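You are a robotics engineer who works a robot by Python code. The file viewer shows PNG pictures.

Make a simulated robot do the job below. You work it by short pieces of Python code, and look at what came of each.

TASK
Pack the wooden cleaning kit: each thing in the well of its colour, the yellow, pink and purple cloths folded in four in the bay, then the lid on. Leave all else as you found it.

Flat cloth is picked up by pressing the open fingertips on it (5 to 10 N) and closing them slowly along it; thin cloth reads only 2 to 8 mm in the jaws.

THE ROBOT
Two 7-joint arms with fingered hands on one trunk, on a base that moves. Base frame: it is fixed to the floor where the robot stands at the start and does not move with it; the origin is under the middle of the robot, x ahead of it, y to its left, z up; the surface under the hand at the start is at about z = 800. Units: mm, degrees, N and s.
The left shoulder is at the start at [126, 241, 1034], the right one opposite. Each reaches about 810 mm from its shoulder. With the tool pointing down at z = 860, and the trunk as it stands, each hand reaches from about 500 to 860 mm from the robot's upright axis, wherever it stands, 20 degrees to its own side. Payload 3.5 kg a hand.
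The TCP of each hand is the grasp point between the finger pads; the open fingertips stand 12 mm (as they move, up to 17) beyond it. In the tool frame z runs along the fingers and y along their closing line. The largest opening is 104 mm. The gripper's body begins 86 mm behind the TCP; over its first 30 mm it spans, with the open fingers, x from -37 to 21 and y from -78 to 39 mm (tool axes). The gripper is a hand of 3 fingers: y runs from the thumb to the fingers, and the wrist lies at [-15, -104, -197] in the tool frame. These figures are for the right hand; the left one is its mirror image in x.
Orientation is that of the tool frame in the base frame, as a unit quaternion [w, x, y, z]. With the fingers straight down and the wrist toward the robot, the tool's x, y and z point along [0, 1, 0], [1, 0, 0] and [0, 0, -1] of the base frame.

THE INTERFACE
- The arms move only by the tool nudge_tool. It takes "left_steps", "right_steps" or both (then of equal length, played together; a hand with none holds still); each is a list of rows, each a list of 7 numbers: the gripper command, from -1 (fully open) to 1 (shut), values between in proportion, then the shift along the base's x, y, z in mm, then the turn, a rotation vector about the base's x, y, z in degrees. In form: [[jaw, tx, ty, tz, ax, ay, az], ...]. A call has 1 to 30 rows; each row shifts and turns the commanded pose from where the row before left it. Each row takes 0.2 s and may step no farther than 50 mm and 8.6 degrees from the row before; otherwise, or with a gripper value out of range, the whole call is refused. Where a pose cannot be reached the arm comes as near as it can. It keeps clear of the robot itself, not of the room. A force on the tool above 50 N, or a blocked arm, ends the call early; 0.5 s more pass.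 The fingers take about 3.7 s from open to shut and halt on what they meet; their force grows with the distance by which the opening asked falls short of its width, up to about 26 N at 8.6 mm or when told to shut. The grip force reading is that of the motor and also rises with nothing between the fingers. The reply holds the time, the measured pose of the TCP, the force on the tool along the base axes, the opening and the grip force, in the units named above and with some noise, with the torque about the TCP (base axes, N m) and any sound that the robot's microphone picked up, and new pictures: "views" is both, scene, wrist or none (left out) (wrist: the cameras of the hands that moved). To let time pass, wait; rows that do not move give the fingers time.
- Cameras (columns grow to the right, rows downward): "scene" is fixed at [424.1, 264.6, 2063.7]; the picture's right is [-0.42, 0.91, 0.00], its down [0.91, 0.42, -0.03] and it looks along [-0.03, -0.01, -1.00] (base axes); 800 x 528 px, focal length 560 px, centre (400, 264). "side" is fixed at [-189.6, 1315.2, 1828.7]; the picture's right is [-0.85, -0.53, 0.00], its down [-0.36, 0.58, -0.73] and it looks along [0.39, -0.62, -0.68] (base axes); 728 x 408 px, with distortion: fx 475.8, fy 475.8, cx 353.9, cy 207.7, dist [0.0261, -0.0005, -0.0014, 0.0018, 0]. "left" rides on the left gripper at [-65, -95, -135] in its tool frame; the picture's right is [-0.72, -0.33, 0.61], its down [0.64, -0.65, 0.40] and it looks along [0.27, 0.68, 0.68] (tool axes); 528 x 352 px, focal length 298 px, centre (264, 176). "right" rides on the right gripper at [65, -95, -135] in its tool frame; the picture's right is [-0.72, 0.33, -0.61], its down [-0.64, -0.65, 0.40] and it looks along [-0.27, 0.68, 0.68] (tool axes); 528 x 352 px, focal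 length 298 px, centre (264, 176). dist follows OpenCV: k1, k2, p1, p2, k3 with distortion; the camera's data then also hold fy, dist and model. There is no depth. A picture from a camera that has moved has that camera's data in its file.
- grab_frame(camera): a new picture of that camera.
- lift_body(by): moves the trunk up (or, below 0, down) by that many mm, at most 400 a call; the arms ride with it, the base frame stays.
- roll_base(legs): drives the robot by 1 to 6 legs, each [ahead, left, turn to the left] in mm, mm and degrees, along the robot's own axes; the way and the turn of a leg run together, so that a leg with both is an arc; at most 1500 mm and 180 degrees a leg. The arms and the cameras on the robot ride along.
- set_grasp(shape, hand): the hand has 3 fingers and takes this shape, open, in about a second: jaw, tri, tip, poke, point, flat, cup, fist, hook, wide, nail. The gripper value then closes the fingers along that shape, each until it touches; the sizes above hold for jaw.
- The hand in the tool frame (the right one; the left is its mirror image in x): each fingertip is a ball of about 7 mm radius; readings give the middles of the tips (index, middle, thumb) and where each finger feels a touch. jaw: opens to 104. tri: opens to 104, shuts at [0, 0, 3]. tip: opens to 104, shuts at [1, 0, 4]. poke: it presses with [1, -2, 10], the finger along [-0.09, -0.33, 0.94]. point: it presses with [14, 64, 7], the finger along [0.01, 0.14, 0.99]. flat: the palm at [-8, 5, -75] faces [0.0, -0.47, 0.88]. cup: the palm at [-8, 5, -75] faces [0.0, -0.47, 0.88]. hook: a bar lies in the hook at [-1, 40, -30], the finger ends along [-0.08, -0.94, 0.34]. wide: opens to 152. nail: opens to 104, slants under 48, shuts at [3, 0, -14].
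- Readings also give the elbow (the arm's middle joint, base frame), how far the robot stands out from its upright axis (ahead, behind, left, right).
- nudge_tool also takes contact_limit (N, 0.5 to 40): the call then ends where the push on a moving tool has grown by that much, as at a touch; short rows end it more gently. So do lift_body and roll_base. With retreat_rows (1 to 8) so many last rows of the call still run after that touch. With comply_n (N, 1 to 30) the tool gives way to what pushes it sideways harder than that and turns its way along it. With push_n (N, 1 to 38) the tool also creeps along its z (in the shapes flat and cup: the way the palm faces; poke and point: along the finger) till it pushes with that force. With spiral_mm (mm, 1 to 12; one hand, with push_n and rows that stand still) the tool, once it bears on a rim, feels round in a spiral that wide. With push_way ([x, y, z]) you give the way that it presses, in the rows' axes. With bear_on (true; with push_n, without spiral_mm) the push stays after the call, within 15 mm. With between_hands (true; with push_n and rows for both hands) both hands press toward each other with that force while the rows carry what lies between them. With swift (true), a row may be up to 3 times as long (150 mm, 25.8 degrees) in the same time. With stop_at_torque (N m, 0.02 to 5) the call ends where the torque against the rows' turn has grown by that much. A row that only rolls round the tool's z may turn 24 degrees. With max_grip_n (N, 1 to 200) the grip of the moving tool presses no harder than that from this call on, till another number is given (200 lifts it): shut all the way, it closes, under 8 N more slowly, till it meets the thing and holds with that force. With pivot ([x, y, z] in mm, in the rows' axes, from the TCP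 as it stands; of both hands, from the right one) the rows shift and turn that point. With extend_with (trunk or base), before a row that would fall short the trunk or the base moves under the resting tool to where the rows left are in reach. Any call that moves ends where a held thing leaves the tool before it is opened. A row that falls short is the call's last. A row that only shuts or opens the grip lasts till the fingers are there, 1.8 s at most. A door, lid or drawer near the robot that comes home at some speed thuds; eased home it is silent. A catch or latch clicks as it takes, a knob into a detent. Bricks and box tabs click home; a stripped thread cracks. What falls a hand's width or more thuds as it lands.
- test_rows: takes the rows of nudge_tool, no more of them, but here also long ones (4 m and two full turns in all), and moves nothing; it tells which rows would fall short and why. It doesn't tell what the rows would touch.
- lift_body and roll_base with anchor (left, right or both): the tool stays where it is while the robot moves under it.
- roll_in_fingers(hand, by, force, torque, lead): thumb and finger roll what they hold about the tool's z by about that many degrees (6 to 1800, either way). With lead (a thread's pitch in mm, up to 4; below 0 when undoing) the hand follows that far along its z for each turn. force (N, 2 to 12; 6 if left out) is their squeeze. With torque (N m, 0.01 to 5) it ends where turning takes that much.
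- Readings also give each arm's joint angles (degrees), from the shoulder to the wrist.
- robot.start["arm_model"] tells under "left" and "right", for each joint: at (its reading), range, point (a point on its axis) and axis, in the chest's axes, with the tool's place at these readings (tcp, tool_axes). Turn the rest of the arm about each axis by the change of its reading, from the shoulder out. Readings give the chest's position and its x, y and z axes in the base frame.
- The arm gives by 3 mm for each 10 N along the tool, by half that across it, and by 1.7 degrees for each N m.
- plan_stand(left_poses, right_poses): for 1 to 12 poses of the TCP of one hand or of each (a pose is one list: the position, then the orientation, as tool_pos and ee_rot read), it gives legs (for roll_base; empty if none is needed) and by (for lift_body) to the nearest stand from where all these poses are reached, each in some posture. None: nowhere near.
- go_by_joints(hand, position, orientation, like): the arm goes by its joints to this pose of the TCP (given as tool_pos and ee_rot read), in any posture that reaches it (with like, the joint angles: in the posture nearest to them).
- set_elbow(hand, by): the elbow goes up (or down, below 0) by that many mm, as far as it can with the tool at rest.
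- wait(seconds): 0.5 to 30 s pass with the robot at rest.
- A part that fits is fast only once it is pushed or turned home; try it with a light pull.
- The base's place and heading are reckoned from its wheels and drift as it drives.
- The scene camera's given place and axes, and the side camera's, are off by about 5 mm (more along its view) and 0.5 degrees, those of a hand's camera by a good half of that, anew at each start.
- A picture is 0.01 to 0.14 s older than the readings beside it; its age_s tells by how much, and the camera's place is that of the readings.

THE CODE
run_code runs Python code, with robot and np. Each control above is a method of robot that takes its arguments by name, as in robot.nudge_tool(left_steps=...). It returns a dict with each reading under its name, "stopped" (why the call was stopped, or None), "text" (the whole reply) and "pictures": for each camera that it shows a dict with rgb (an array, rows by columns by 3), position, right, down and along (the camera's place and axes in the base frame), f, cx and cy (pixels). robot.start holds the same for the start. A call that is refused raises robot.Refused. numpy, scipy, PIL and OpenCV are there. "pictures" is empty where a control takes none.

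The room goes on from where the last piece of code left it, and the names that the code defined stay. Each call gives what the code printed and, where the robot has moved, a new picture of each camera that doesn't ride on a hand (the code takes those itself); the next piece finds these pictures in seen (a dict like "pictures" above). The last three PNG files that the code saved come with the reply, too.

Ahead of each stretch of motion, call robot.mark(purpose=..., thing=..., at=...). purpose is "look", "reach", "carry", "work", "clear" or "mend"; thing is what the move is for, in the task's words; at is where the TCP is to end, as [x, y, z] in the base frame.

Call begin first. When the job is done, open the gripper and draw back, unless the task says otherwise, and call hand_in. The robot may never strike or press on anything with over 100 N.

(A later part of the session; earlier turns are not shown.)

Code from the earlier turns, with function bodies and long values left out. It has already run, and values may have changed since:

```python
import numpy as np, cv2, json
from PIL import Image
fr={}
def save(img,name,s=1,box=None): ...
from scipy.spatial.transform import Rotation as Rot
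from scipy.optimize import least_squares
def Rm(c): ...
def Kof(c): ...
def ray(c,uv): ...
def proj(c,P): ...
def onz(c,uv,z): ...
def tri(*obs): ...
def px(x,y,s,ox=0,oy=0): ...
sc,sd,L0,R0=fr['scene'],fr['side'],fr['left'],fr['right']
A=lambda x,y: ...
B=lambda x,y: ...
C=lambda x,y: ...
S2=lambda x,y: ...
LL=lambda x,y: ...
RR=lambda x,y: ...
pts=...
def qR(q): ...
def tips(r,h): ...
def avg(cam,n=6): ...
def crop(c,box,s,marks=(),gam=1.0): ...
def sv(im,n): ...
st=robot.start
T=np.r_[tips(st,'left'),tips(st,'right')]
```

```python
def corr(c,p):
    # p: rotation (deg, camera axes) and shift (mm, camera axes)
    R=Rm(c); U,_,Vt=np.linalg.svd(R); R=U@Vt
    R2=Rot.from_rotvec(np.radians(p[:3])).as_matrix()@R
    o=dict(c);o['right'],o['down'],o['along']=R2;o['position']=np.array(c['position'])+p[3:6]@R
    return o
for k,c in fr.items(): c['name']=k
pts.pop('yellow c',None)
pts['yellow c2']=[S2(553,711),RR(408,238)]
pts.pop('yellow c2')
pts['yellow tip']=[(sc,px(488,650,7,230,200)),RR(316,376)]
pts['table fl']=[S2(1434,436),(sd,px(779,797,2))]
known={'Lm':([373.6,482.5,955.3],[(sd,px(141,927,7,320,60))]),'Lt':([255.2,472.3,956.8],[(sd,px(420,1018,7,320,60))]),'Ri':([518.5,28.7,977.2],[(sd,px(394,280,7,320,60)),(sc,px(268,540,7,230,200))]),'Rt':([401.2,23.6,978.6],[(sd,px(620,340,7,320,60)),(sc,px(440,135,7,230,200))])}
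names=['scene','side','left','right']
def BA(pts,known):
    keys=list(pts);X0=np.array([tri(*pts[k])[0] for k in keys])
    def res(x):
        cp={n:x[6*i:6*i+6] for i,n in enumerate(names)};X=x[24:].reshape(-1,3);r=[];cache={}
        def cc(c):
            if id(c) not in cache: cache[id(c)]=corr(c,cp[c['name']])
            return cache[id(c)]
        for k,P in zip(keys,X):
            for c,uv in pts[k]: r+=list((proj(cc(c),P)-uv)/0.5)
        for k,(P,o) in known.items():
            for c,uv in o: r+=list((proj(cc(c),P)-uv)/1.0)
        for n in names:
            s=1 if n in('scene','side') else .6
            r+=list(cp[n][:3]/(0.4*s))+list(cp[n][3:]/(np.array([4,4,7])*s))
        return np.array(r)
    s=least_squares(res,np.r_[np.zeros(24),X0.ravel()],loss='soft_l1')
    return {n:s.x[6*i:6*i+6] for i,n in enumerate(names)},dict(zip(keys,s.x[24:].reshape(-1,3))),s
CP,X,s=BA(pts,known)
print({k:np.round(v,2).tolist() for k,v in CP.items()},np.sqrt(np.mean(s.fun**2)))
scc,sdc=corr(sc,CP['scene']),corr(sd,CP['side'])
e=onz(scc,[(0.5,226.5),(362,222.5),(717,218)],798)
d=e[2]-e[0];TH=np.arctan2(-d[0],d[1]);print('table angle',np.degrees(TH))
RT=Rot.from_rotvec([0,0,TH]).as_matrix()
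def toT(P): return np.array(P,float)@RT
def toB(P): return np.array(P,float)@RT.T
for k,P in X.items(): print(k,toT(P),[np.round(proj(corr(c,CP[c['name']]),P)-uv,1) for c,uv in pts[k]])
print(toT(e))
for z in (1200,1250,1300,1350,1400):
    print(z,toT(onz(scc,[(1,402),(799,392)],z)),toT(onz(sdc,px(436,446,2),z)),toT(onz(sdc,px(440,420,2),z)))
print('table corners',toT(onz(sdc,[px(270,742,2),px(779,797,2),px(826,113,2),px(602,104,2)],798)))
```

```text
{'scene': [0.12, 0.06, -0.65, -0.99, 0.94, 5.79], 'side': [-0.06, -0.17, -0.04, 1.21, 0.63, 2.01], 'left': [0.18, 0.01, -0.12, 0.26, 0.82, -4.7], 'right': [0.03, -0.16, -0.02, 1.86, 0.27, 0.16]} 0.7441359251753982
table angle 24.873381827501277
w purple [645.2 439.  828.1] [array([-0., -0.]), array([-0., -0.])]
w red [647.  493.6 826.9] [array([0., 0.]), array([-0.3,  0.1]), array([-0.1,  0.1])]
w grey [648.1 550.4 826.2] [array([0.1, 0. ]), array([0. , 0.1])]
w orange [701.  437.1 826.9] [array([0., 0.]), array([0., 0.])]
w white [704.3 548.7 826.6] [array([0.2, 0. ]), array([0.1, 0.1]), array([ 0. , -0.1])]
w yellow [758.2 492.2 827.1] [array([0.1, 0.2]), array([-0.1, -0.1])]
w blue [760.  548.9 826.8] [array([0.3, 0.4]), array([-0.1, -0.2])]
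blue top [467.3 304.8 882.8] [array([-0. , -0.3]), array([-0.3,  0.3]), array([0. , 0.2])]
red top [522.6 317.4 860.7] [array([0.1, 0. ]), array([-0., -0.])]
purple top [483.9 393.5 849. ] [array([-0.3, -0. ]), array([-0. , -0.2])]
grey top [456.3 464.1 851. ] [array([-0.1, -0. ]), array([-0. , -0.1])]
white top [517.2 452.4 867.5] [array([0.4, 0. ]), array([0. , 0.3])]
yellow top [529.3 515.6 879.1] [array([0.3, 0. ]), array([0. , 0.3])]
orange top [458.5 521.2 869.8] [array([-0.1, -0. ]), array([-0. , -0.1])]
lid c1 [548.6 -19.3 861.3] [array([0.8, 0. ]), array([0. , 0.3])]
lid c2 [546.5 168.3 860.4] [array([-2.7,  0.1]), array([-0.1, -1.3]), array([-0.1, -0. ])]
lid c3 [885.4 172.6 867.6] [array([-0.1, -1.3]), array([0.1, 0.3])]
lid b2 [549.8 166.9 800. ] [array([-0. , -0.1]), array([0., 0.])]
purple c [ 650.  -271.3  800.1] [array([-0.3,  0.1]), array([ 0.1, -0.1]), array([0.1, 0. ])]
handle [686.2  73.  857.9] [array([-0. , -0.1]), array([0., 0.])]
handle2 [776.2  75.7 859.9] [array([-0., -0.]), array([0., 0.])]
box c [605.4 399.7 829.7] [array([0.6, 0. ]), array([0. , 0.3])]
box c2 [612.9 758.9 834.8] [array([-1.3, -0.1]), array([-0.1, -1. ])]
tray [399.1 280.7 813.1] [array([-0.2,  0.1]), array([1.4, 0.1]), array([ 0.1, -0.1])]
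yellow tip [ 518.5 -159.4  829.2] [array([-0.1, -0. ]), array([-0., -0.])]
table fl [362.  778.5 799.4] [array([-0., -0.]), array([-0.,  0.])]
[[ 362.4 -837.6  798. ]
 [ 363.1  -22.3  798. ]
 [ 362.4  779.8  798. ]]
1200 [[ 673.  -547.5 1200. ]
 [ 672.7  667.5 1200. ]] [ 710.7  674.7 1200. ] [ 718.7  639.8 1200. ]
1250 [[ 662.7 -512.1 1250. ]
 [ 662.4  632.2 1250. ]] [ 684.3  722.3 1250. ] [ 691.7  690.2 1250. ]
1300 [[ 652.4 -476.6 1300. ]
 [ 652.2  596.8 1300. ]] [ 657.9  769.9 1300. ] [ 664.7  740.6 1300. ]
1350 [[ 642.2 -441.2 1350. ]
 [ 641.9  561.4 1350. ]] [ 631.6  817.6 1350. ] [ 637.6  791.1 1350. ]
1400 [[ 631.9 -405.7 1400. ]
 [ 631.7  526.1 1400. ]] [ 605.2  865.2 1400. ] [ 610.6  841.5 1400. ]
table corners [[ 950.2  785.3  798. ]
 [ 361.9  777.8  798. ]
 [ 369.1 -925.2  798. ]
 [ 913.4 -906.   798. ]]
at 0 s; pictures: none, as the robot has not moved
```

```python
AM=robot.start['arm_model']
def fk(h,q,links=False):
    m=AM[h];R=np.eye(3);t=np.zeros(3);P=[];Ax=[]
    for i in range(7):
        a=np.array(m['axis'][i],float);a/=np.linalg.norm(a);p=np.array(m['point'][i],float)
        P.append(R@p+t);Ax.append(R@a)
        Ri=cv2.Rodrigues(a*np.radians(q[i]-m['at'][i]))[0]
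        t=t+R@(p-Ri@p);R=R@Ri
    tcp=R@np.array(m['tcp'])+t;Rt=R@np.array(m['tool_axes']).T
    return (tcp,Rt,np.array(P),np.array(Ax)) if links else (tcp,Rt)
for h in('left','right'):
    t,R,P,Ax=fk(h,AM[h]['at'],True);print(np.linalg.norm(np.diff(P,axis=0),axis=1),np.linalg.norm(P[3]-P[1]),np.linalg.norm(P[5]-P[3]), (P[5]-t)@R, Ax[6]@R)
def topview(c,ur,vr,z=800,s=2.0,grid=50,gam=1.0):
    # picture: up = +u (away from robot), left = +v
    us=np.arange(ur[1],ur[0],-1/s);vs=np.arange(vr[1],vr[0],-1/s)
    V,U=np.meshgrid(vs,us)
    P=toB(np.c_[U.ravel(),V.ravel(),np.full(U.size,z)])
    q=(proj(c,P)-0.5).astype(np.float32).reshape(U.shape+(2,))
    beh=((P-c['position'])@c['along']).reshape(U.shape)<10
    im=cv2.remap(c['rgb'],q[...,0],q[...,1],cv2.INTER_CUBIC);im[beh]=0
    if gam!=1: im=(255*(im/255.)**gam).astype(np.uint8)
    if grid:
        ov=im.copy()
        for u in np.arange(np.ceil(ur[0]/grid)*grid,ur[1],grid):
            y=int(round((ur[1]-u)*s));cv2.line(ov,(0,y),(im.shape[1],y),(255,255,255),1)
        for v in np.arange(np.ceil(vr[0]/grid)*grid,vr[1],grid):
            x=int(round((vr[1]-v)*s));cv2.line(ov,(x,0),(x,im.shape[0]),(255,255,255),1)
        im=cv2.addWeighted(ov,.3,im,.7,0)
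        for u in np.arange(np.ceil(ur[0]/grid)*grid,ur[1],grid):
            cv2.putText(im,'%d'%u,(2,int(round((ur[1]-u)*s))-2),0,.45,(0,255,255),1,cv2.LINE_AA)
        for v in np.arange(np.ceil(vr[0]/grid)*grid,vr[1],grid):
            cv2.putText(im,'%d'%v,(int(round((vr[1]-v)*s))+2,12),0,.45,(0,255,255),1,cv2.LINE_AA)
    return im
sv(np.vstack([topview(scc,(340,960),(-900,800),s=.9,grid=100),topview(sdc,(340,960),(-900,800),s=.9,grid=100)]),'a.png')
def RD(yaw,pitch=0,roll=0):
    # tool pointing down in the table frame, fingers side towards yaw; pitch>0 tips the fingers forward
    R0=np.array([[0,1,0],[1,0,0],[0,0,-1.]]).T
    return Rot.from_euler('ZYX',[yaw,-pitch,roll],degrees=True).as_matrix()@R0
def quat(R):
    q=Rot.from_matrix(R).as_quat();return [q[3],q[0],q[1],q[2]]
def poseB(p,R): return [float(x) for x in list(toB(p))+quat(RT@R)]
ps=[poseB(p,RD(y)) for p in [(467,305,860),(458,521,860),(760,549,860),(645,439,850),(700,670,830)] for y in (0,45)]
print(robot.plan_stand(left_poses=ps))
print(robot.start['text'])
```

```text
[ 67.   90.5 213.   93.6 189.3  55. ] 302.9686617457324 279.83625569250313 [  15.1 -104.5 -197.2] [ 0.  -0.6 -0.8]
[ 67.   90.4 213.1  93.6 189.3  55. ] 302.9434435666169 279.84970966574184 [ -15.  -104.5 -197.2] [-0.   0.6  0.8]
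{'stopped': None, 'text': 'legs: [[0.0, 375.0, 0.0]]\nby: 300.0', 'legs': [[0.0, 375.0, 0.0]], 'by': 300.0, 'pictures': {}}
time_s: 0.0
left_tool_pos: [314.5, 471.9, 959.2]
left_ee_rot: [0.0, 0.708, 0.706, 0.0]
left_ft_force: [0.0, 0.0, 0.0]
left_torque: [0.0, 0.0, 0.0]
left_finger_gap: 103.7
left_finger_force: 0.0
left_shape: jaw
left_fingertips: [[-5.8, 58.5, 3.3], [10.8, 59.1, 3.9], [0.2, -59.3, 2.4]]
left_joint angles: [-35.5, 58.2, 100.7, 132.3, 97.3, -98.1, 11.0]
left_elbow: [16.0, 512.0, 957.0]
right_tool_pos: [460.5, 23.3, 980.6]
right_ee_rot: [0.0, 0.708, 0.706, 0.0]
right_ft_force: [0.0, 0.0, 0.0]
right_torque: [0.0, 0.0, 0.0]
right_finger_gap: 103.7
right_finger_force: 0.1
right_shape: jaw
right_fingertips: [[5.6, 58.0, 3.4], [-10.8, 58.9, 3.9], [0.1, -59.3, 2.0]]
right_joint angles: [133.3, 10.7, -84.4, 113.1, -98.7, 97.5, -78.6]
right_elbow: [396.0, -269.0, 1168.0]
trunk travel left (down, up): [-134.0, 620.0]
robot x, y, heading: [-0.2, 0.5, -0.0]
stands out: [540.0, 240.0, 570.0, 330.0]
chest position: [107.1, 0.0, 1039.7]
chest axes: [[0.9547, 0.0, -0.2975], [0.0, 1.0, 0.0], [0.2975, 0.0, 0.9547]]
at 0 s; pictures: scene, side, a.png
```

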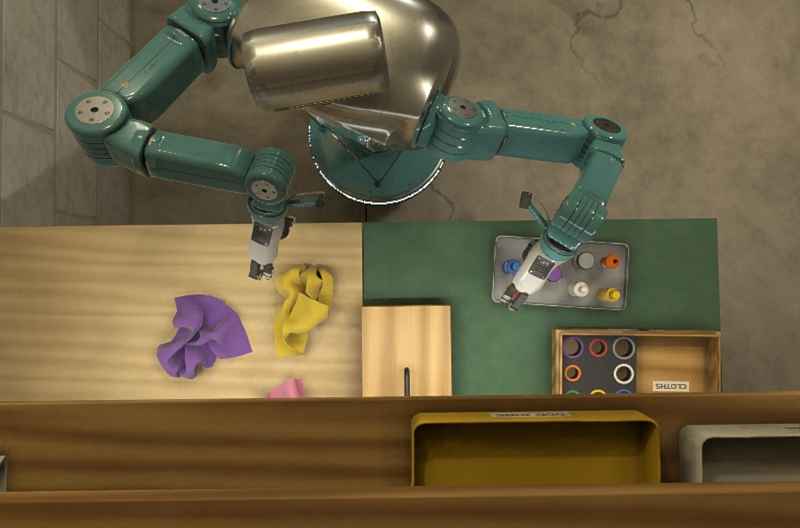

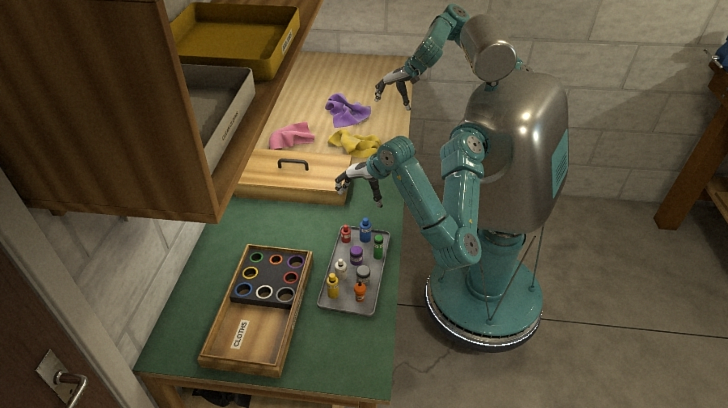

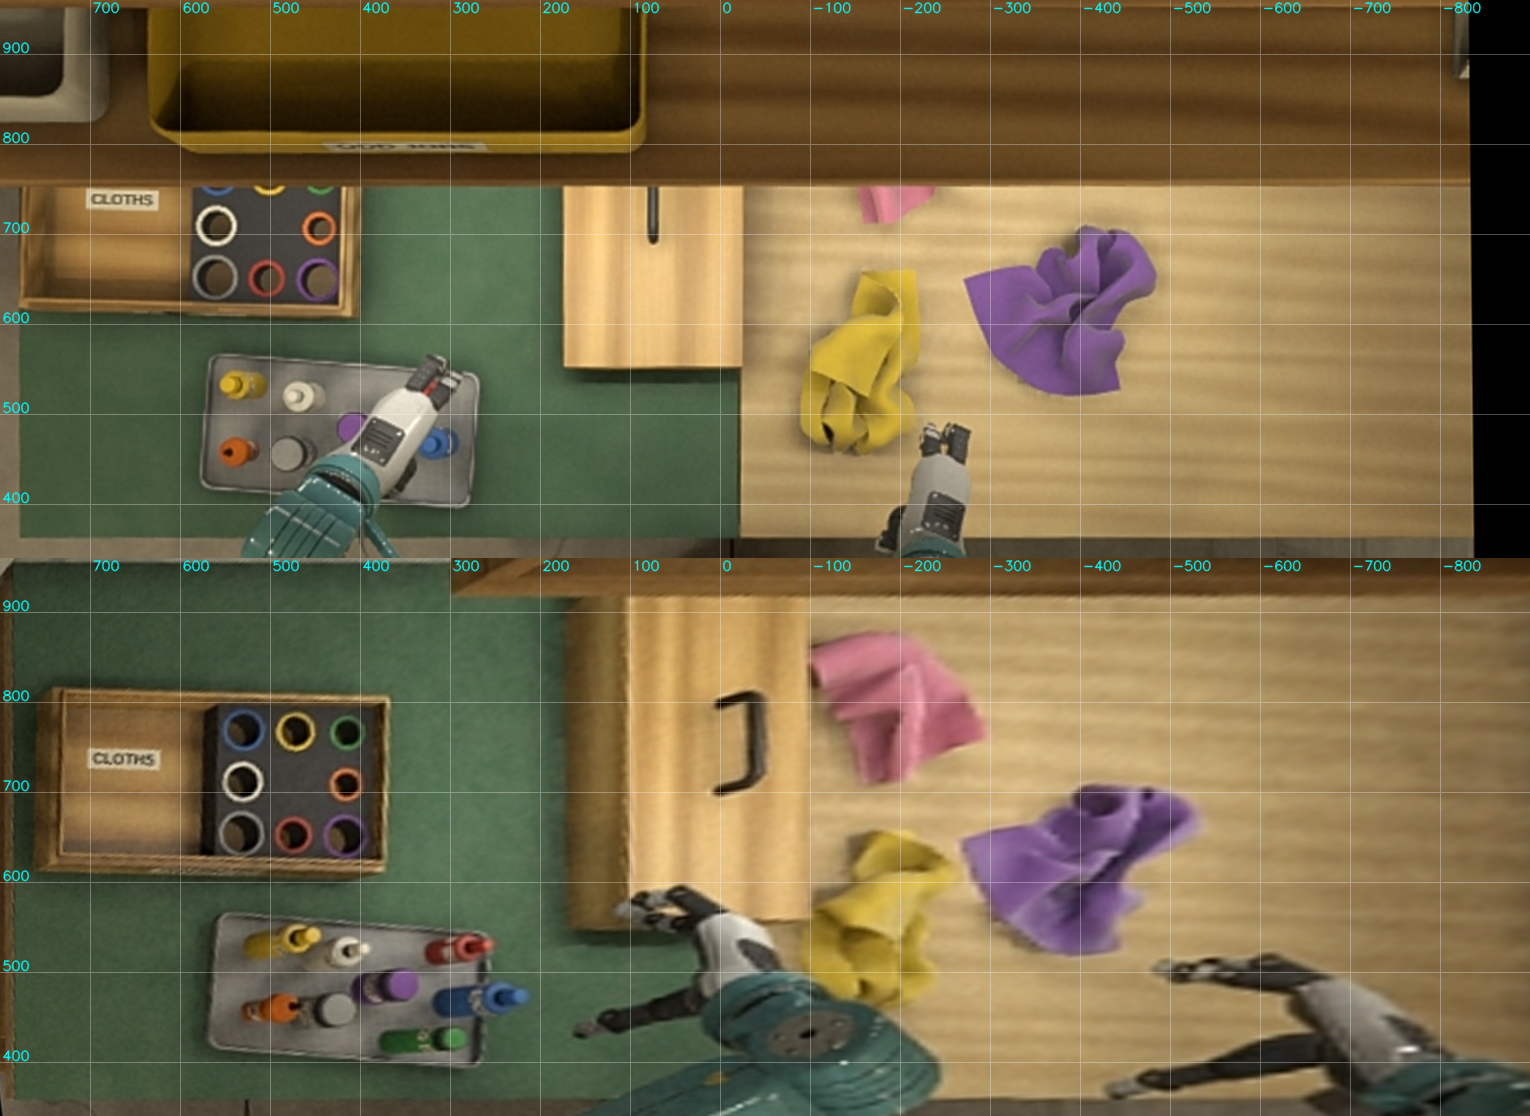

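```python
def chestT(u,v,hd,z,pitch,cx):
    Rz=Rot.from_euler('z',hd,degrees=True).as_matrix()
    return np.array([u,v,0])+Rz@[cx,0,z], Rz@Rot.from_euler('y',pitch,degrees=True).as_matrix()
def ik(h,p,R,ch,q0,it=60,w=0.3):
    pc=ch[1].T@(np.array(p,float)-ch[0]);Rc=ch[1].T@R
    rg=np.array(AM[h]['range']);q=np.array(q0,float)
    for k in range(it):
        t,Rt,P,Ax=fk(h,q,True)
        e=np.r_[pc-t,200*Rot.from_matrix(Rc@Rt.T).as_rotvec()]
        J=np.r_[np.cross(Ax,t-P).T,200*Ax.T]
        Ji=J.T@np.linalg.inv(J@J.T+100*np.eye(6))
        g=np.exp(-(q-rg[:,0])/15)-np.exp(-(rg[:,1]-q)/15)
        dq=Ji@e+(np.eye(7)-Ji@J)@g*w*(k<it-5)
        dq*=min(1,.25/max(1e-9,np.abs(dq).max()))
        q=np.clip(q+np.degrees(dq),rg[:,0],rg[:,1])
    t,Rt,P,Ax=fk(h,q,True)
    err=np.linalg.norm(np.r_[pc-t,200*Rot.from_matrix(Rc@Rt.T).as_rotvec()])
    return q,err,np.minimum(q-rg[:,0],rg[:,1]-q).min(),P@ch[1].T+ch[0]
import time;t0=time.time()
tg=[(467,305,865),(425,360,865),(458,521,855),(760,549,865),(758,437,865),(645,439,845),(700,670,830)]
for (u,z,pt,cx) in [(30,1040,17,107),(30,1190,8,60),(60,1240,0,0),(60,1300,0,0),(60,1240,17,107)]:
    print(u,z,pt)
    ch=chestT(u,280,0,z,pt,cx)
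    for yaw in(-45,0,45):
        o=[ik('left',p,RD(yaw),ch,AM['left']['at'],40) for p in tg]
        print('  ',yaw,[(int(a[2]) if a[1]<1 else 'X%d'%a[1]) for a in o])
print(time.time()-t0)
```

```text
30 1040 17
   -45 ['X5', 'X24', 4, 0, 'X69', 8, 9]
   0 ['X98', 'X58', 'X60', 2, 'X74', 3, 19]
   45 ['X176', 'X118', 'X11', 'X72', 'X182', 'X69', 11]
30 1190 8
   -45 ['X88', 'X10', 12, 'X243', 'X247', 'X93', 'X221']
   0 ['X175', 'X114', 7, 'X162', 'X222', 'X105', 'X97']
   45 ['X246', 'X186', 'X3', 'X223', 'X295', 'X189', 'X112']
60 1240 0
   -45 ['X188', 24, 32, 'X364', 'X357', 'X230', 'X351']
   0 ['X252', 20, 22, 'X298', 'X334', 'X232', 'X251']
   45 ['X306', 'X251', 'X116', 'X332', 'X383', 'X287', 'X263']
60 1300 0
   -45 [45, 33, 41, 'X406', 'X409', 'X305', 'X415']
   0 [32, 30, 31, 'X357', 'X388', 'X302', 'X336']
   45 ['X359', 8, 18, 'X384', 'X429', 'X345', 'X332']
60 1240 17
   -45 ['X104', 4, 12, 'X108', 'X128', 'X4', 'X127']
   0 ['X212', 5, 2, 'X33', 'X131', 'X53', 1]
   45 ['X259', 'X211', 'X31', 'X121', 'X221', 'X147', 'X12']
2.160297155380249
at 0 s; pictures: none, as the robot has not moved
```

```python
def nrm(a): a=np.array(a,float);return a/np.linalg.norm(a)
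def rod(a,t): return cv2.Rodrigues(np.array(a,float)*t)[0]
def sp1(k,a,b):
    a=a-k*(k@a);b=b-k*(k@b);return np.arctan2(k@np.cross(a,b),a@b)
def three(k1,k2,k3,R):
    # R=R1 R2 R3
    v=R@k3;c=k1@k2
    al=(c*(k2@k3)-k1@v)/(c*c-1);be=(c*(k1@v)-k2@k3)/(c*c-1);x=np.cross(k1,k2)
    g2=(1-al*al-be*be-2*al*be*c)/(x@x)
    if g2<0: return []
    o=[]
    for g in(np.sqrt(g2),-np.sqrt(g2)):
        z=al*k1+be*k2+g*x;t2=sp1(k2,k3,z);t1=sp1(k1,z,v)
        R3=(rod(k1,t1)@rod(k2,t2)).T@R;n=nrm(np.cross(k3,[.3,.5,.8]));o.append([t1,t2,sp1(k3,n,R3@n)])
    return o
def iks(h,p,R,ch,sw=np.arange(-180,180,10)):
    m=AM[h];K=[nrm(a) for a in m['axis']];P=np.array(m['point'],float);at=np.array(m['at']);rg=np.array(m['range'])
    pc=ch[1].T@(np.array(p,float)-ch[0]);Rc=ch[1].T@R
    U,_,Vt=np.linalg.svd(np.array(m['tool_axes']).T);Rtot=Rc@(U@Vt).T
    S,E,W0=P[1],P[3],P[5];W=pc+Rtot@(W0-np.array(m['tcp']));d=np.linalg.norm(W-S)
    a=np.linalg.norm(E-S);b=np.linalg.norm(W0-E)
    if d>a+b-.5: return []
    q4=180-np.degrees(np.arccos((a*a+b*b-d*d)/(2*a*b)));q40=180-np.degrees(np.arccos((a*a+b*b-np.sum((W0-S)**2))/(2*a*b)))
    t4=np.radians(q4-q40);R4=rod(K[3],t4);W1=E+R4@(W0-E)
    def fr_(w,e): x=nrm(w);y=nrm(e-x*(x@e));return np.c_[x,y,np.cross(x,y)]
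    F0=fr_(W1-S,E-S);x=nrm(W-S);dn=nrm(np.array([0,0,-1.])+x*x[2]);sg=1 if h=='left' else -1;out=[]
    for s in sw:
        R3=fr_(x,rod(x,np.radians(s*sg))@dn)@F0.T
        for A_ in three(K[0],K[1],K[2],R3):
            qa=(at[:3]+np.degrees(A_)+180)%360-180
            if (qa<rg[:3,0]).any() or (qa>rg[:3,1]).any(): continue
            for B_ in three(K[4],K[5],K[6],(R3@R4).T@Rtot):
                q=np.r_[qa,at[3]+np.degrees(t4),(at[4:]+np.degrees(B_)+180)%360-180]
                mg=np.minimum(q-rg[:,0],rg[:,1]-q).min()
                if mg>0: out.append((mg,s,q,ch[1]@(S+R3@(E-S))+ch[0]))
    return out
def chest(r): return toT(r['chest position']),RT.T@np.array(r['chest axes']).T
for h in('left','right'):
  for o in iks(h,toT(st[h+'_tool_pos']),RT.T@qR(st[h+'_ee_rot']),chest(st),np.arange(-180,180,20)): print(h,int(o[0]),o[1],o[2],toB(o[3]))
for (u,z,pt,cx) in [(30,1040,17,107),(60,1190,8,60),(90,1240,0,0),(90,1300,0,0),(60,1240,17,107)]:
    print(u,z,pt)
    ch=chestT(u,280,0,z,pt,cx)
    for yaw in(-45,0,45):
        o=[iks('left',p,RD(yaw),ch,np.arange(-20,130,10)) for p in tg]
        print('  ',yaw,[(lambda b:(int(b[0]),int(b[1]),int(b[2][5])))(max(a,key=lambda x:x[0])) if a else 'X' for a in o])
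```

```text
left 7 -160 [ 162.7   -3.    89.9  132.2 -104.6  -78.7 -128. ] [ 298.1  253.7 1282.9]
left 7 -160 [162.7  -3.   89.9 132.2  75.4  78.7  52. ] [ 298.1  253.7 1282.9]
left 11 -140 [ 145.1   -1.3   79.7  132.2  -97.7  -97.1 -131.6] [ 361.8  261.8 1223.1]
left 11 -140 [145.1  -1.3  79.7 132.2  82.3  97.1  48.4] [ 361.8  261.8 1223.1]
left 7 20 [ -17.5   59.2   90.3  132.2   94.  -108.    11.9] [ 51.8 514.2 927.2]
left 3 20 [ -17.5   59.2   90.3  132.2  -86.   108.  -168.1] [ 51.8 514.2 927.2]
left 7 20 [ 162.4  120.8  -89.7  132.2   94.  -108.    11.9] [ 51.8 514.2 927.2]
left 3 20 [ 162.4  120.8  -89.7  132.2  -86.   108.  -168.1] [ 51.8 514.2 927.2]
left 11 40 [-50.3  56.1 108.7 132.2 100.4 -89.3   9.5] [-11.9 506.1 987. ]
left 1 40 [ -50.3   56.1  108.7  132.2  -79.6   89.3 -170.5] [-11.9 506.1 987. ]
left 11 40 [129.6 123.9 -71.3 132.2 100.4 -89.3   9.5] [-11.9 506.1 987. ]
left 1 40 [ 129.6  123.9  -71.3  132.2  -79.6   89.3 -170.5] [-11.9 506.1 987. ]
left 11 60 [103.2 131.3 -59.7 132.2 108.  -71.    4.8] [ -53.   483.3 1061. ]
left 5 80 [ 82.7 141.  -54.8 132.2 118.8 -53.7  -3.6] [ -66.6  448.5 1140.4]
right 0 100 [ 116.8    6.9  -69.4  113.1   69.4 -114.9   96.8] [ 423.  -249.8 1093.8]
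right 0 100 [ 116.8    6.9  -69.4  113.1 -110.6  114.9  -83.2] [ 423.  -249.8 1093.8]
right 16 120 [132.6  10.6 -83.8 113.1  80.9 -98.2 101.3] [ 397.6 -267.9 1165.6]
right 16 120 [132.6  10.6 -83.8 113.1 -99.1  98.2 -78.7] [ 397.6 -267.9 1165.6]
right 21 140 [149.   10.2 -98.7 113.1  91.1 -81.  102.5] [ 354.6 -266.2 1231. ]
right 21 140 [149.   10.2 -98.7 113.1 -88.9  81.  -77.5] [ 354.6 -266.2 1231. ]
right 5 160 [ 164.5    5.8 -112.9  113.1  102.   -63.9  100.5] [ 299.4 -244.8 1282.2]
right 5 160 [ 164.5    5.8 -112.9  113.1  -78.    63.9  -79.5] [ 299.4 -244.8 1282.2]
30 1040 17
   -45 [(10, 60, -102), 'X', (4, 30, -106), (46, 70, -68), (49, 90, -57), (46, 80, -61), (50, 80, -63)]
   0 [(11, 110, -99), 'X', 'X', (53, 90, -61), (49, 100, -63), (36, 100, -71), (56, 80, -58)]
   45 [(3, 120, -111), (2, 120, -112), 'X', (36, 110, -78), (31, 120, -81), (26, 120, -88), (36, 100, -74)]
60 1190 8
   -45 [(19, 20, -93), (6, -10, -103), (14, 20, -95), (15, -20, -69), (34, 50, -58), (58, 70, -53), (31, -20, -81)]
   0 [(20, 100, -91), (6, -10, -97), (3, -20, -95), (56, 90, -46), (43, 90, -52), (48, 90, -63), (67, 80, -44)]
   45 [(19, 120, 94), (18, 120, 96), (9, -10, -101), (43, 90, -71), (26, 90, -75), (32, 110, -82), (47, 90, -67)]
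90 1240 0
   -45 [(30, 20, -80), (18, 0, -88), (26, 20, -87), 'X', 'X', (56, 90, -35), 'X']
   0 [(30, 100, -80), (17, -10, -87), (16, 0, -83), (27, 10, -50), (26, 50, -47), (53, 80, -58), (44, 30, -52)]
   45 [(20, 110, 92), (20, 110, 94), (20, 110, -89), 'X', 'X', (37, 100, -77), (44, 50, -64)]
90 1300 0
   -45 [(39, 30, -66), (27, 10, -73), (35, 20, -77), 'X', 'X', (50, 90, -29), 'X']
   0 [(34, 90, -79), (26, 0, -78), (25, 10, -69), 'X', 'X', (49, 90, -47), (19, -20, -39)]
   45 [(21, 100, -93), (18, 100, 96), (25, 100, -89), 'X', 'X', (34, 80, -76), (18, -20, -42)]
60 1240 17
   -45 [(16, 0, -88), (4, -20, -91), (12, 0, -98), (47, 40, -63), (50, 90, -38), (50, 50, -62), (48, 40, -65)]
   0 [(18, 10, -94), (5, -20, -78), (2, -20, -82), (61, 80, -49), (49, 90, -53), (41, 70, -71), (66, 70, -44)]
   45 [(15, 120, 99), (12, 120, 102), (7, -10, -90), (44, 100, -70), (34, 90, -80), (30, 110, -84), (48, 90, -66)]
at 0 s; pictures: none, as the robot has not moved
```

```python
robot.mark(purpose='reach',thing='bottles on the tray',at=[float(x) for x in toB([450,520,960])])
r=robot.lift_body(by=220);print(r['text']);S=r
```

```text
time_s: 3.3
left_tool_pos: [315.4, 471.7, 1178.0]
left_ee_rot: [0.001, 0.708, 0.706, -0.001]
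left_ft_force: [0.4, 0.7, -1.1]
left_torque: [-0.12, -0.02, -0.06]
left_finger_gap: 103.7
left_finger_force: 0.1
left_shape: jaw
left_fingertips: [[-5.8, 58.5, 3.3], [10.8, 59.1, 3.9], [0.2, -59.3, 2.4]]
left_joint angles: [-11.0, 66.2, 63.9, 125.8, 83.3, -104.8, 14.4]
left_elbow: [37.0, 527.0, 1159.0]
right_tool_pos: [460.7, 23.4, 1199.2]
right_ee_rot: [-0.001, 0.708, 0.707, -0.002]
right_ft_force: [-0.2, 0.4, 0.2]
right_torque: [-0.07, -0.02, -0.04]
right_finger_gap: 103.7
right_finger_force: 0.0
right_shape: jaw
right_fingertips: [[5.6, 58.0, 3.4], [-10.8, 58.9, 3.9], [0.1, -59.3, 2.0]]
right_joint angles: [118.0, 10.8, -88.0, 99.9, -103.6, 91.8, -91.4]
right_elbow: [330.0, -269.1, 1375.0]
trunk travel left (down, up): [-354.0, 400.0]
robot x, y, heading: [-0.1, 0.5, -0.0]
stands out: [540.0, 240.0, 590.0, 320.0]
chest position: [32.5, 0.1, 1258.9]
chest axes: [[0.996, 0.0, -0.0892], [0.0, 1.0, 0.0], [0.0892, 0.0, 0.996]]
at 3 s; pictures: scene, side
```

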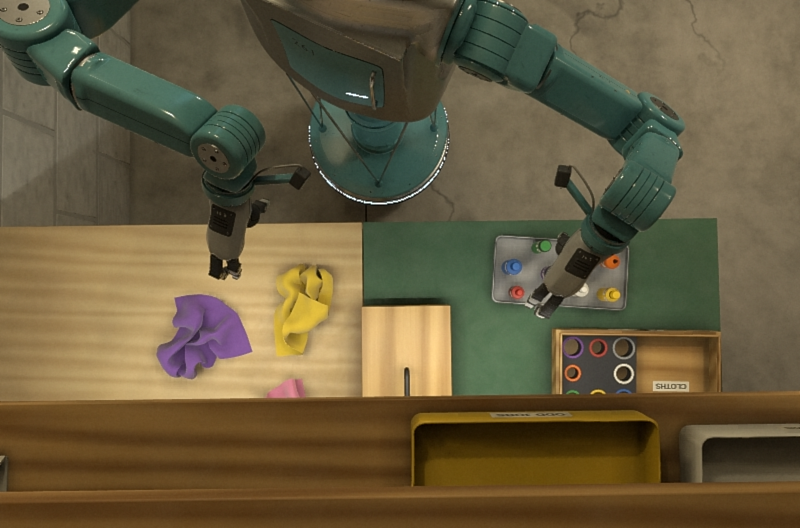

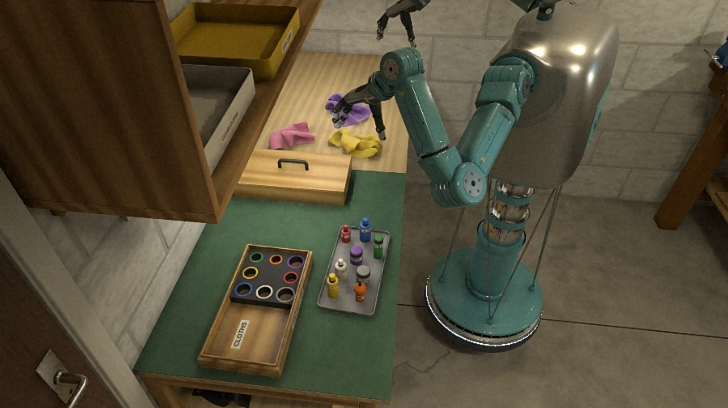

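```python
def grab(cam,n=1):
    p=avg(cam,n) if n>1 else robot.grab_frame(camera=cam)['pictures'][cam]
    p['name']=cam;return p
L1,R1,sc1,sd1=[grab(c,4) for c in('left','right','scene','side')]
save(L1['rgb'],'a.png',2);save(R1['rgb'],'b.png',2)
sv(crop(sc1,(480,220,740,410),6),'c.png')
for (u,v) in [(80,280),(100,280),(100,330),(100,230)]:
    print(u,v)
    ch=chestT(u,v,0,1259,5.1,32.5)
    for yaw in(-45,0,45):
        o=[iks('left',p,RD(yaw),ch,np.arange(-20,130,10)) for p in tg]
        print('  ',yaw,[(lambda b:(int(b[0]),int(b[1]),int(b[2][3])))(max(a,key=lambda x:x[0])) if a else 'X' for a in o])
```

```text
80 280
   -45 [(28, 20, 115), (16, 0, 127), (24, 10, 119), 'X', 'X', (58, 80, 73), 'X']
   0 [(29, 100, 114), (16, -10, 127), (14, 0, 129), (41, 50, 43), (36, 90, 43), (55, 80, 85), (52, 40, 54)]
   45 [(19, 110, 98), (17, 110, 114), (19, 0, 124), (23, 20, 25), 'X', (35, 100, 73), (52, 80, 54)]
100 280
   -45 [(24, 10, 119), (13, -10, 130), (21, 10, 122), 'X', (26, 20, 28), (61, 80, 80), 'X']
   0 [(26, 100, 117), (13, -20, 130), (11, -10, 132), (52, 80, 54), (41, 90, 54), (53, 80, 90), (60, 60, 62)]
   45 [(18, 110, 101), (15, 110, 117), (16, 0, 127), (40, 90, 44), (22, 90, 29), (33, 100, 79), (54, 90, 63)]
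100 330
   -45 [(30, 20, 113), (17, 0, 126), (18, 0, 125), (16, -20, 18), (23, 30, 25), (55, 80, 79), (36, 0, 38)]
   0 [(27, 100, 109), (19, 0, 124), (12, -10, 131), (49, 90, 55), (34, 90, 49), (49, 80, 87), (66, 80, 68)]
   45 [(12, 100, 91), (16, 110, 108), (19, 110, 124), (33, 90, 40), 'X', (31, 100, 72), (49, 90, 65)]
100 230
   -45 [(21, 0, 122), (11, -10, 132), (25, 20, 118), 'X', (23, -20, 25), (64, 80, 79), 'X']
   0 [(20, 0, 123), (8, -20, 135), (13, 0, 130), (49, 50, 51), (48, 90, 56), (51, 70, 92), (51, 30, 53)]
   45 [(18, 110, 110), (15, 110, 124), (14, 0, 129), (42, 60, 44), (32, 90, 39), (35, 100, 83), (56, 80, 58)]
at 3 s; pictures: a.png, b.png, c.png
```

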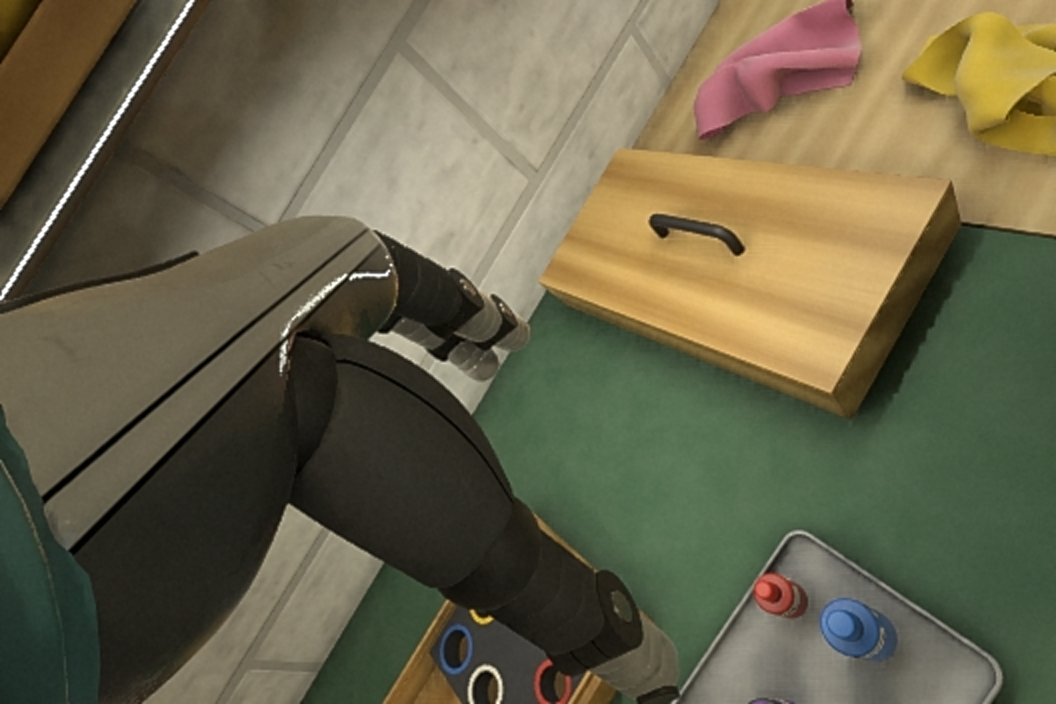

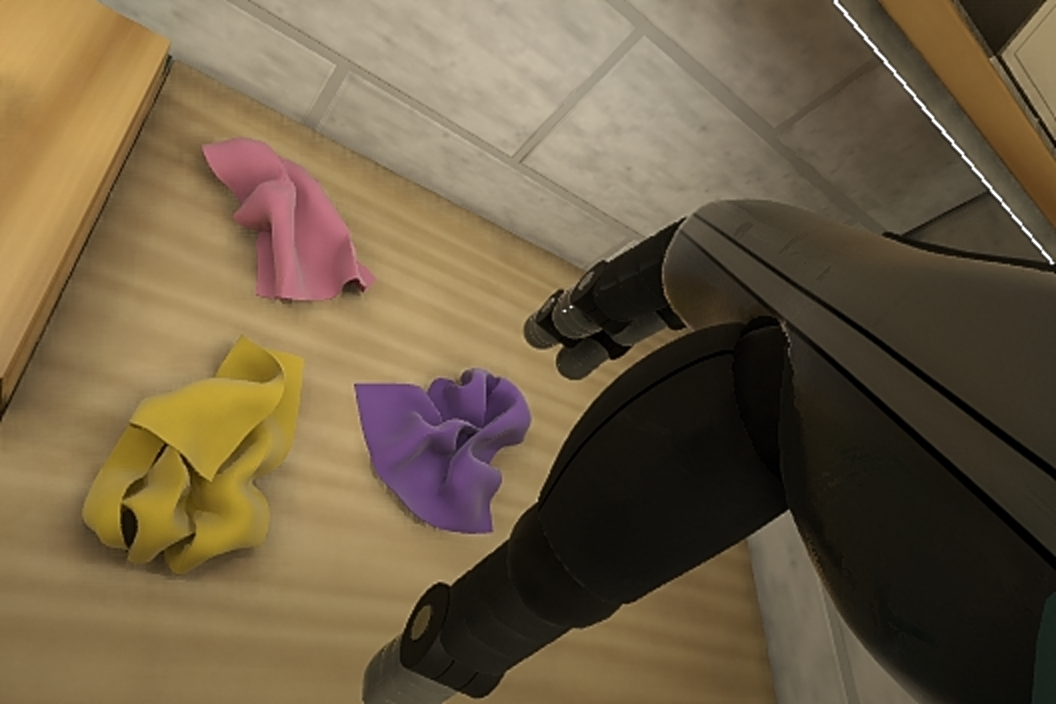

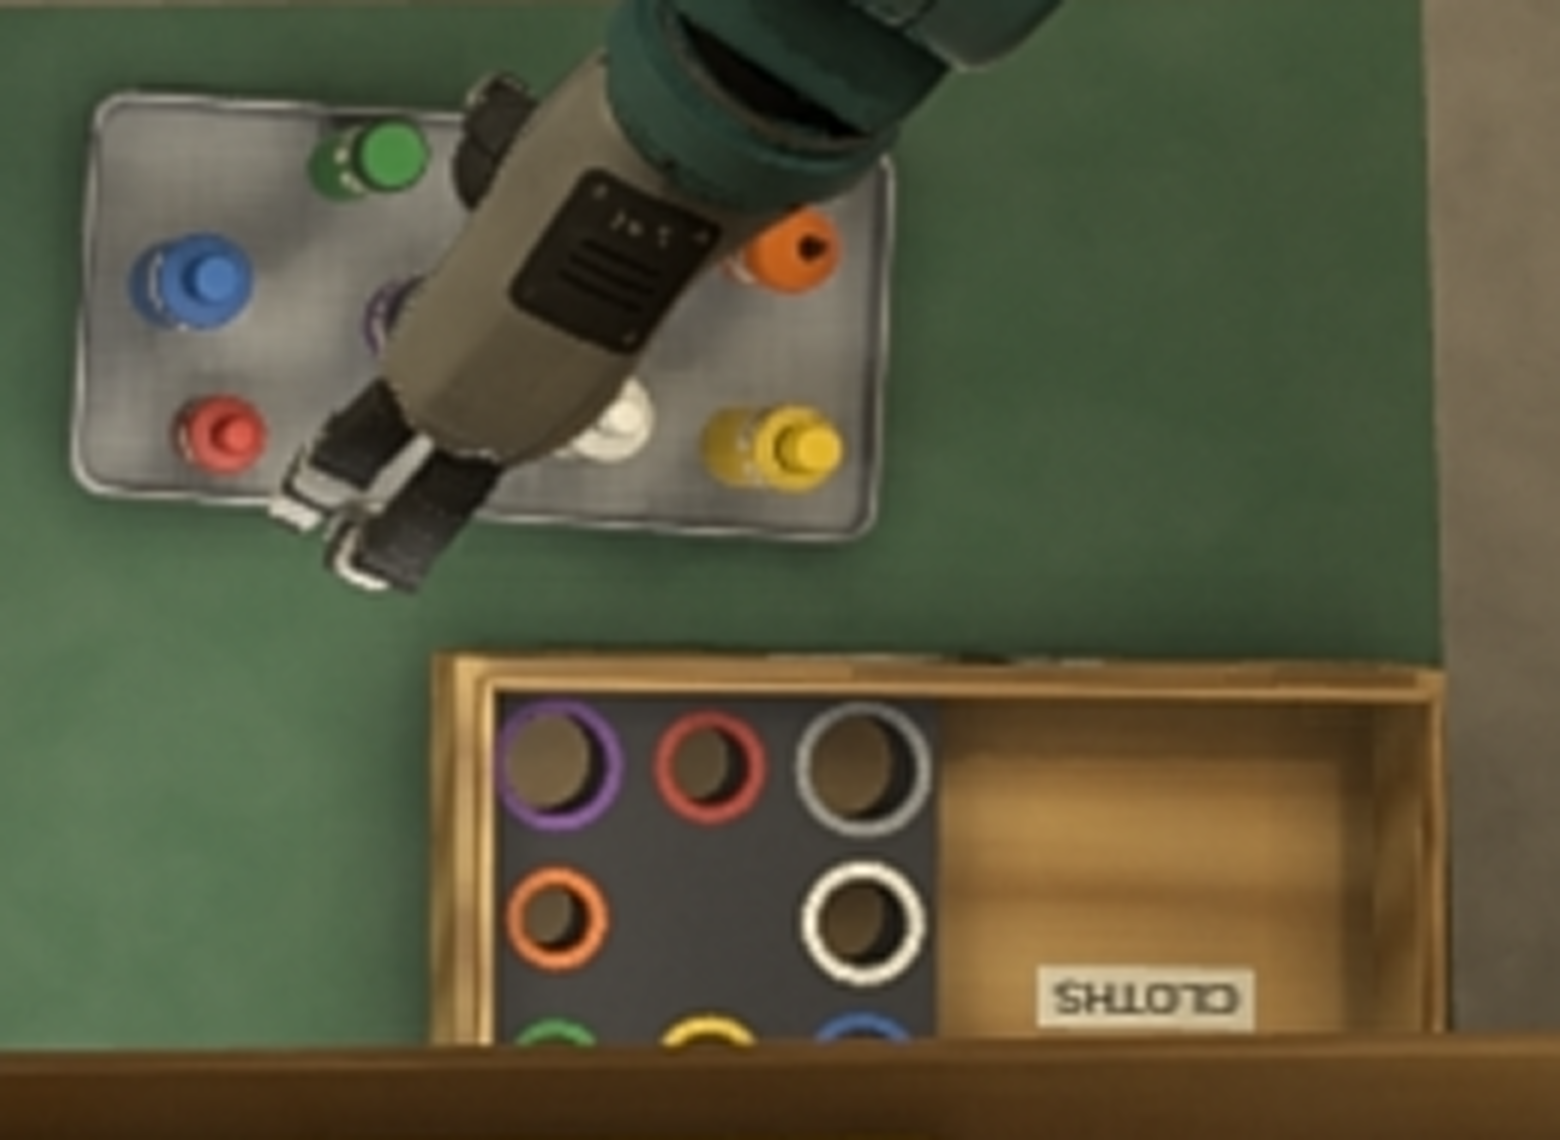

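```python
from scipy.spatial.transform import Slerp
OFF=np.zeros(3)   # world(table) -> odometry correction: [du,dv,dtheta]
def W2O(P):
    P=np.array(P,float);return toB(P@Rot.from_euler('z',OFF[2],degrees=True).as_matrix().T+[OFF[0],OFF[1],0])
def O2W(P): return (toT(P)-[OFF[0],OFF[1],0])@Rot.from_euler('z',OFF[2],degrees=True).as_matrix()
def RW(): return RT@Rot.from_euler('z',OFF[2],degrees=True).as_matrix()
def pose(h,r=None):
    r=r or S;return O2W(r[h+'_tool_pos']),RW().T@qR(r[h+'_ee_rot'])
def ypr(R):
    e=Rot.from_matrix(R@np.array([[0,1,0],[1,0,0],[0,0,-1.]])).as_euler('ZYX',degrees=True);return np.array([e[0],-e[1],e[2]])
JAW={'left':-1.,'right':-1.}
def g2j(g): return float(np.clip(1-g/52.,-1,1))
def dense(h,wps,blend):
    p0,R0=pose(h);P=[p0];Q=[R0];J=[JAW[h]]
    for w in wps:
        P.append(np.array(w[0],float) if w[0] is not None else P[-1]);Q.append(w[1] if len(w)>1 and w[1] is not None else Q[-1]);J.append(g2j(w[2]) if len(w)>2 and w[2] is not None else J[-1])
    P=np.array(P);n=len(P)-1;sl=Slerp(np.arange(n+1),Rot.from_matrix(np.array(Q)))
    t=np.linspace(0,n,n*100+1);X=np.c_[[np.interp(t,np.arange(n+1),P[:,i]) for i in range(3)]].T
    for k in range(1,n):
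        la=np.linalg.norm(P[k]-P[k-1]);lb=np.linalg.norm(P[k+1]-P[k])
        if blend<=0 or min(la,lb)<1: continue
        a=min(.5,blend/la);b=min(.5,blend/lb);m=(t>=k-a)&(t<=k+b)
        s=np.where(t[m]<k,(t[m]-k+a)/a/2,.5+(t[m]-k)/b/2)[:,None]
        X[m]=(1-s)**2*(P[k]+(P[k-1]-P[k])*a)+2*s*(1-s)*P[k]+s*s*(P[k]+(P[k+1]-P[k])*b)
    return t,X,sl,np.array(J)
def plan(v=40,w=7.5,blend=30,hold=0,**hands):
    D={h:dense(h,wp,blend) for h,wp in hands.items()}
    cost=None
    for h,(t,X,sl,J) in D.items():
        R=sl(t);vv=np.array(v)[np.minimum(t[:-1].astype(int),len(v)-1)] if np.ndim(v) else v
        c=np.maximum(np.linalg.norm(np.diff(X,axis=0),axis=1)/vv,np.degrees((R[1:]*R[:-1].inv()).magnitude())/w)+1e-6
        cost=c if cost is None else np.maximum(cost,c)
    cs=np.r_[0,np.cumsum(cost)];Tt=cs[-1]
    N=int(np.ceil(Tt+(1.2 if Tt>1 else 0)));sp=np.ones(N)
    if N>2: sp[0]=.5;sp[-1]=.3
    ts=np.interp(np.r_[0,np.cumsum(sp)]/sp.sum()*Tt,cs,t);out={}
    for h,(t,X,sl,J) in D.items():
        Pn=W2O(np.c_[[np.interp(ts,t,X[:,i]) for i in range(3)]].T);R=Rot.from_matrix(RW())*sl(np.clip(ts,0,t[-1]))
        dR=np.degrees((R[1:]*R[:-1].inv()).as_rotvec());jj=J[np.clip(np.ceil(ts[1:]-1e-6).astype(int),1,len(J)-1)]
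        rows=np.c_[jj,np.diff(Pn,axis=0),dR].tolist()+[[float(J[-1]),0,0,0,0,0,0]]*hold
        out[h+'_steps']=rows
    return out
def status(r=None,hs=('left','right')):
    r=r or S
    for h in hs:
        p,R=pose(h,r);print(h,p,'ypr',ypr(R),'gap',r[h+'_finger_gap'],'grip',r[h+'_finger_force'],'F',np.array(r[h+'_ft_force'])@RW(),'q',np.round(r[h+'_joint angles']).astype(int).tolist(),'el',O2W(r[h+'_elbow']).round())
    print('  t',r['time_s'],'stopped:',r['stopped'],[l for l in r['text'].split('\n') if not any(l.startswith(k) for k in KNOWN)])
KNOWN=[l.split(':')[0] for l in robot.start['text'].split('\n')]
def run(rows,quiet=False,**kw):
    global S
    n=len(next(iter(rows.values())));k=int(np.ceil(n/30));b=np.linspace(0,n,k+1).round().astype(int)
    for i in range(k):
        S=robot.nudge_tool(**{h:r[b[i]:b[i+1]] for h,r in rows.items()},**kw)
        for h,r in rows.items(): JAW[h[:-6]]=r[b[i+1]-1][0]
        if S['stopped']: break
    if not quiet: status(S,[h[:-6] for h in rows])
    return S
def test(rows):
    n=len(next(iter(rows.values())))
    if n>30:
        def mg(r):
            o=[]
            for i in range(0,n,2):
                a=np.array(r[i:i+2]);R=Rot.identity()
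                for x in a: R=Rot.from_rotvec(np.radians(x[4:]))*R
                o.append([a[-1,0]]+a[:,1:4].sum(0).tolist()+np.degrees(R.as_rotvec()).tolist())
            return o
        rows={h:mg(r) for h,r in rows.items()}
    return robot.test_rows(**rows)['text']
def mark(p,thing,at): robot.mark(purpose=p,thing=thing,at=[round(float(x),1) for x in W2O(at)])
def roll_to(u,v,hd=0,**kw):
    global S
    x,y,th=S['robot x, y, heading'];P=W2O([u,v,0]);dth=np.degrees(TH)+OFF[2]+hd-th
    d=Rot.from_euler('z',-th,degrees=True).apply(P-[x,y,0])[:2];a=np.radians(dth)
    if abs(a)>1e-3: d=np.linalg.solve(np.array([[np.sin(a),np.cos(a)-1],[1-np.cos(a),np.sin(a)]])/a,d)
    S=robot.roll_base(legs=[[float(d[0]),float(d[1]),float(dth)]],**kw);x,y,th=S['robot x, y, heading']
    print('base',O2W([x,y,0]),th-np.degrees(TH)-OFF[2]);status();return S
hd0=-np.degrees(TH)
rows=plan(left=[(toT([370,230,990]),RD(hd0),60)],right=[(toT([400,-230,1020]),RD(hd0),None)])
print(len(rows['left_steps']),test(rows))
```

```text
10 left hand would fall short: row 5, 6, 7, 8, 9 (row 5: joint 4 at its end (1 is at the shoulder); short by 24.0 mm and 0.0 degrees; the last pose is in reach with the trunk moved by 50.0 mm; with extend_with the robot looks for a place from which the rows are in reach)
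left fingertips at the last pose, as now bent (base frame): [[427.0, 224.0, 988.0], [428.0, 241.0, 987.0], [310.0, 230.0, 989.0]]
right fingertips at the last pose, as now bent (base frame): [[458.0, -224.0, 1018.0], [459.0, -241.0, 1017.0], [341.0, -230.0, 1019.0]]
at 3 s; pictures: scene, side
```

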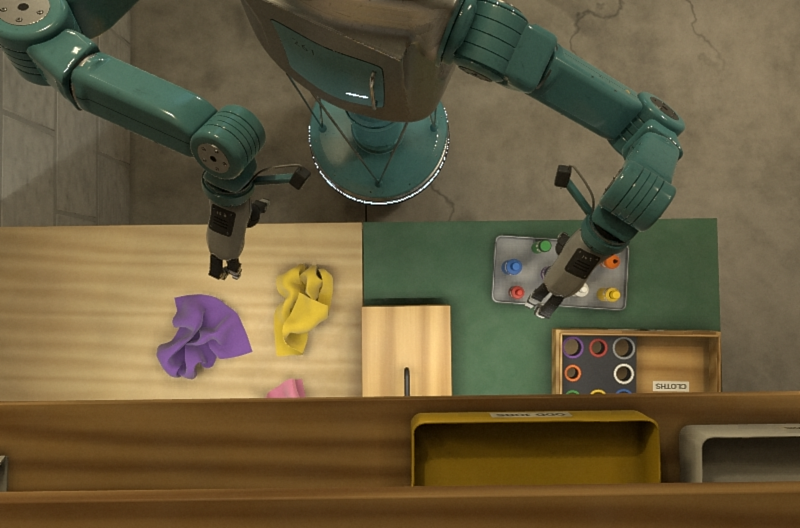

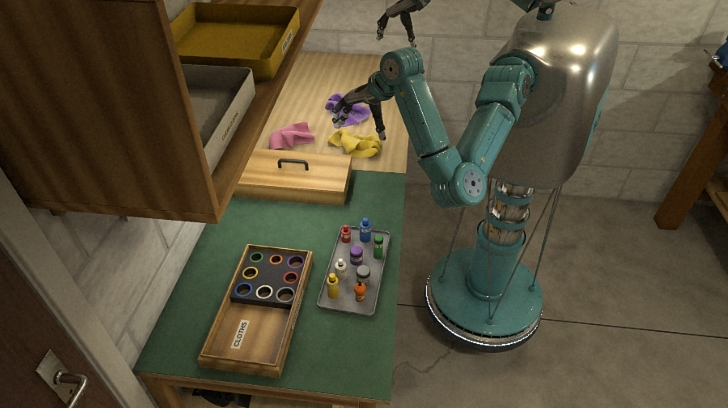

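```python
rows=plan(left=[(toT([420,250,975]),RD(hd0),56)],right=[(toT([430,-240,1000]),RD(hd0),None)])
t=test(rows);print(t)
if 'short' not in t:
    mark('reach','bottles on the tray',toT([420,250,975]));run(rows)
    L2,R2=grab('left',4),grab('right',4);S2_=S
    mark('reach','bottles on the tray',[510,500,975]);roll_to(90,250)
    L3,R3,sc3,sd3=[grab(c,4) for c in('left','right','scene','side')]
    save(L2['rgb'],'a.png',2);save(L3['rgb'],'b.png',2);save(R3['rgb'],'c.png',2)
    print(S['text'])
```

```text
every row is in reach
left fingertips at the last pose, as now bent (base frame): [[477.0, 244.0, 973.0], [478.0, 261.0, 972.0], [360.0, 250.0, 974.0]]
right fingertips at the last pose, as now bent (base frame): [[488.0, -234.0, 999.0], [489.0, -251.0, 998.0], [371.0, -240.0, 999.0]]
left [484.9  50.1 975.8] ypr [-24.7   0.1   0.2] gap 54.7 grip 0.2 F [ 0.2  0.7 -0.6] q [-54, 127, 32, 135, 34, -54, 103] el [ 407.  333. 1337.]
right [ 288.7 -398.7 1001.1] ypr [-24.9   0.1  -0.1] gap 103.7 grip 0.1 F [0.5 0.8 0.5] q [98, 65, -107, 134, -137, 69, -99] el [ -24. -541. 1258.]
  t 5.8 stopped: None ["left joints allow a turn about the tool's z of: [150.0, -60.0]", "right joints allow a turn about the tool's z of: [300.0, -40.0]"]
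base [ 88.4 248.8   0. ] -0.07338182750127586
left [509.8 496.6 975.9] ypr [-0.1  0.1  0.2] gap 54.7 grip 0.1 F [ 0.7  0.7 -0.2] q [-54, 126, 32, 135, 34, -54, 102] el [ 319.  721. 1337.]
right [ 519.2    6.5 1001.5] ypr [-0.2  0.1 -0.1] gap 103.7 grip 0.1 F [0.2 0.6 0.4] q [98, 64, -107, 134, -137, 69, -99] el [ 295. -255. 1258.]
  t 8.0 stopped: None []
time_s: 8.0
left_tool_pos: [253.6, 665.0, 975.9]
left_ee_rot: [-0.001, 0.539, 0.842, 0.002]
left_ft_force: [0.3, 0.9, -0.2]
left_torque: [-0.11, 0.03, -0.06]
left_finger_gap: 54.7
left_finger_force: 0.1
left_shape: jaw
left_fingertips: [[-5.6, 34.4, 3.3], [10.9, 34.6, 4.0], [0.5, -36.3, 3.1]]
left_joint angles: [-53.9, 126.4, 32.1, 134.6, 34.5, -54.1, 102.4]
left_elbow: [-14.0, 788.0, 1337.0]
right_tool_pos: [468.3, 224.3, 1001.5]
right_ee_rot: [0.001, 0.54, 0.842, 0.0]
right_ft_force: [-0.1, 0.6, 0.4]
right_torque: [-0.11, 0.02, -0.07]
right_finger_gap: 103.7
right_finger_force: 0.1
right_shape: jaw
right_fingertips: [[5.6, 58.0, 3.4], [-10.8, 58.9, 3.9], [0.1, -59.3, 2.0]]
right_joint angles: [97.8, 64.5, -107.2, 134.0, -136.8, 69.1, -99.0]
right_elbow: [375.0, -107.0, 1258.0]
trunk travel left (down, up): [-355.0, 399.0]
robot x, y, heading: [-24.5, 262.9, 24.8]
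stands out: [510.0, 240.0, 550.0, 560.0]
chest position: [6.3, 275.4, 1260.7]
chest axes: [[0.9045, 0.4174, -0.0877], [-0.419, 0.908, -0.0003], [0.0795, 0.0371, 0.9961]]
at 8 s; pictures: scene, side, a.png, b.png, c.png
```

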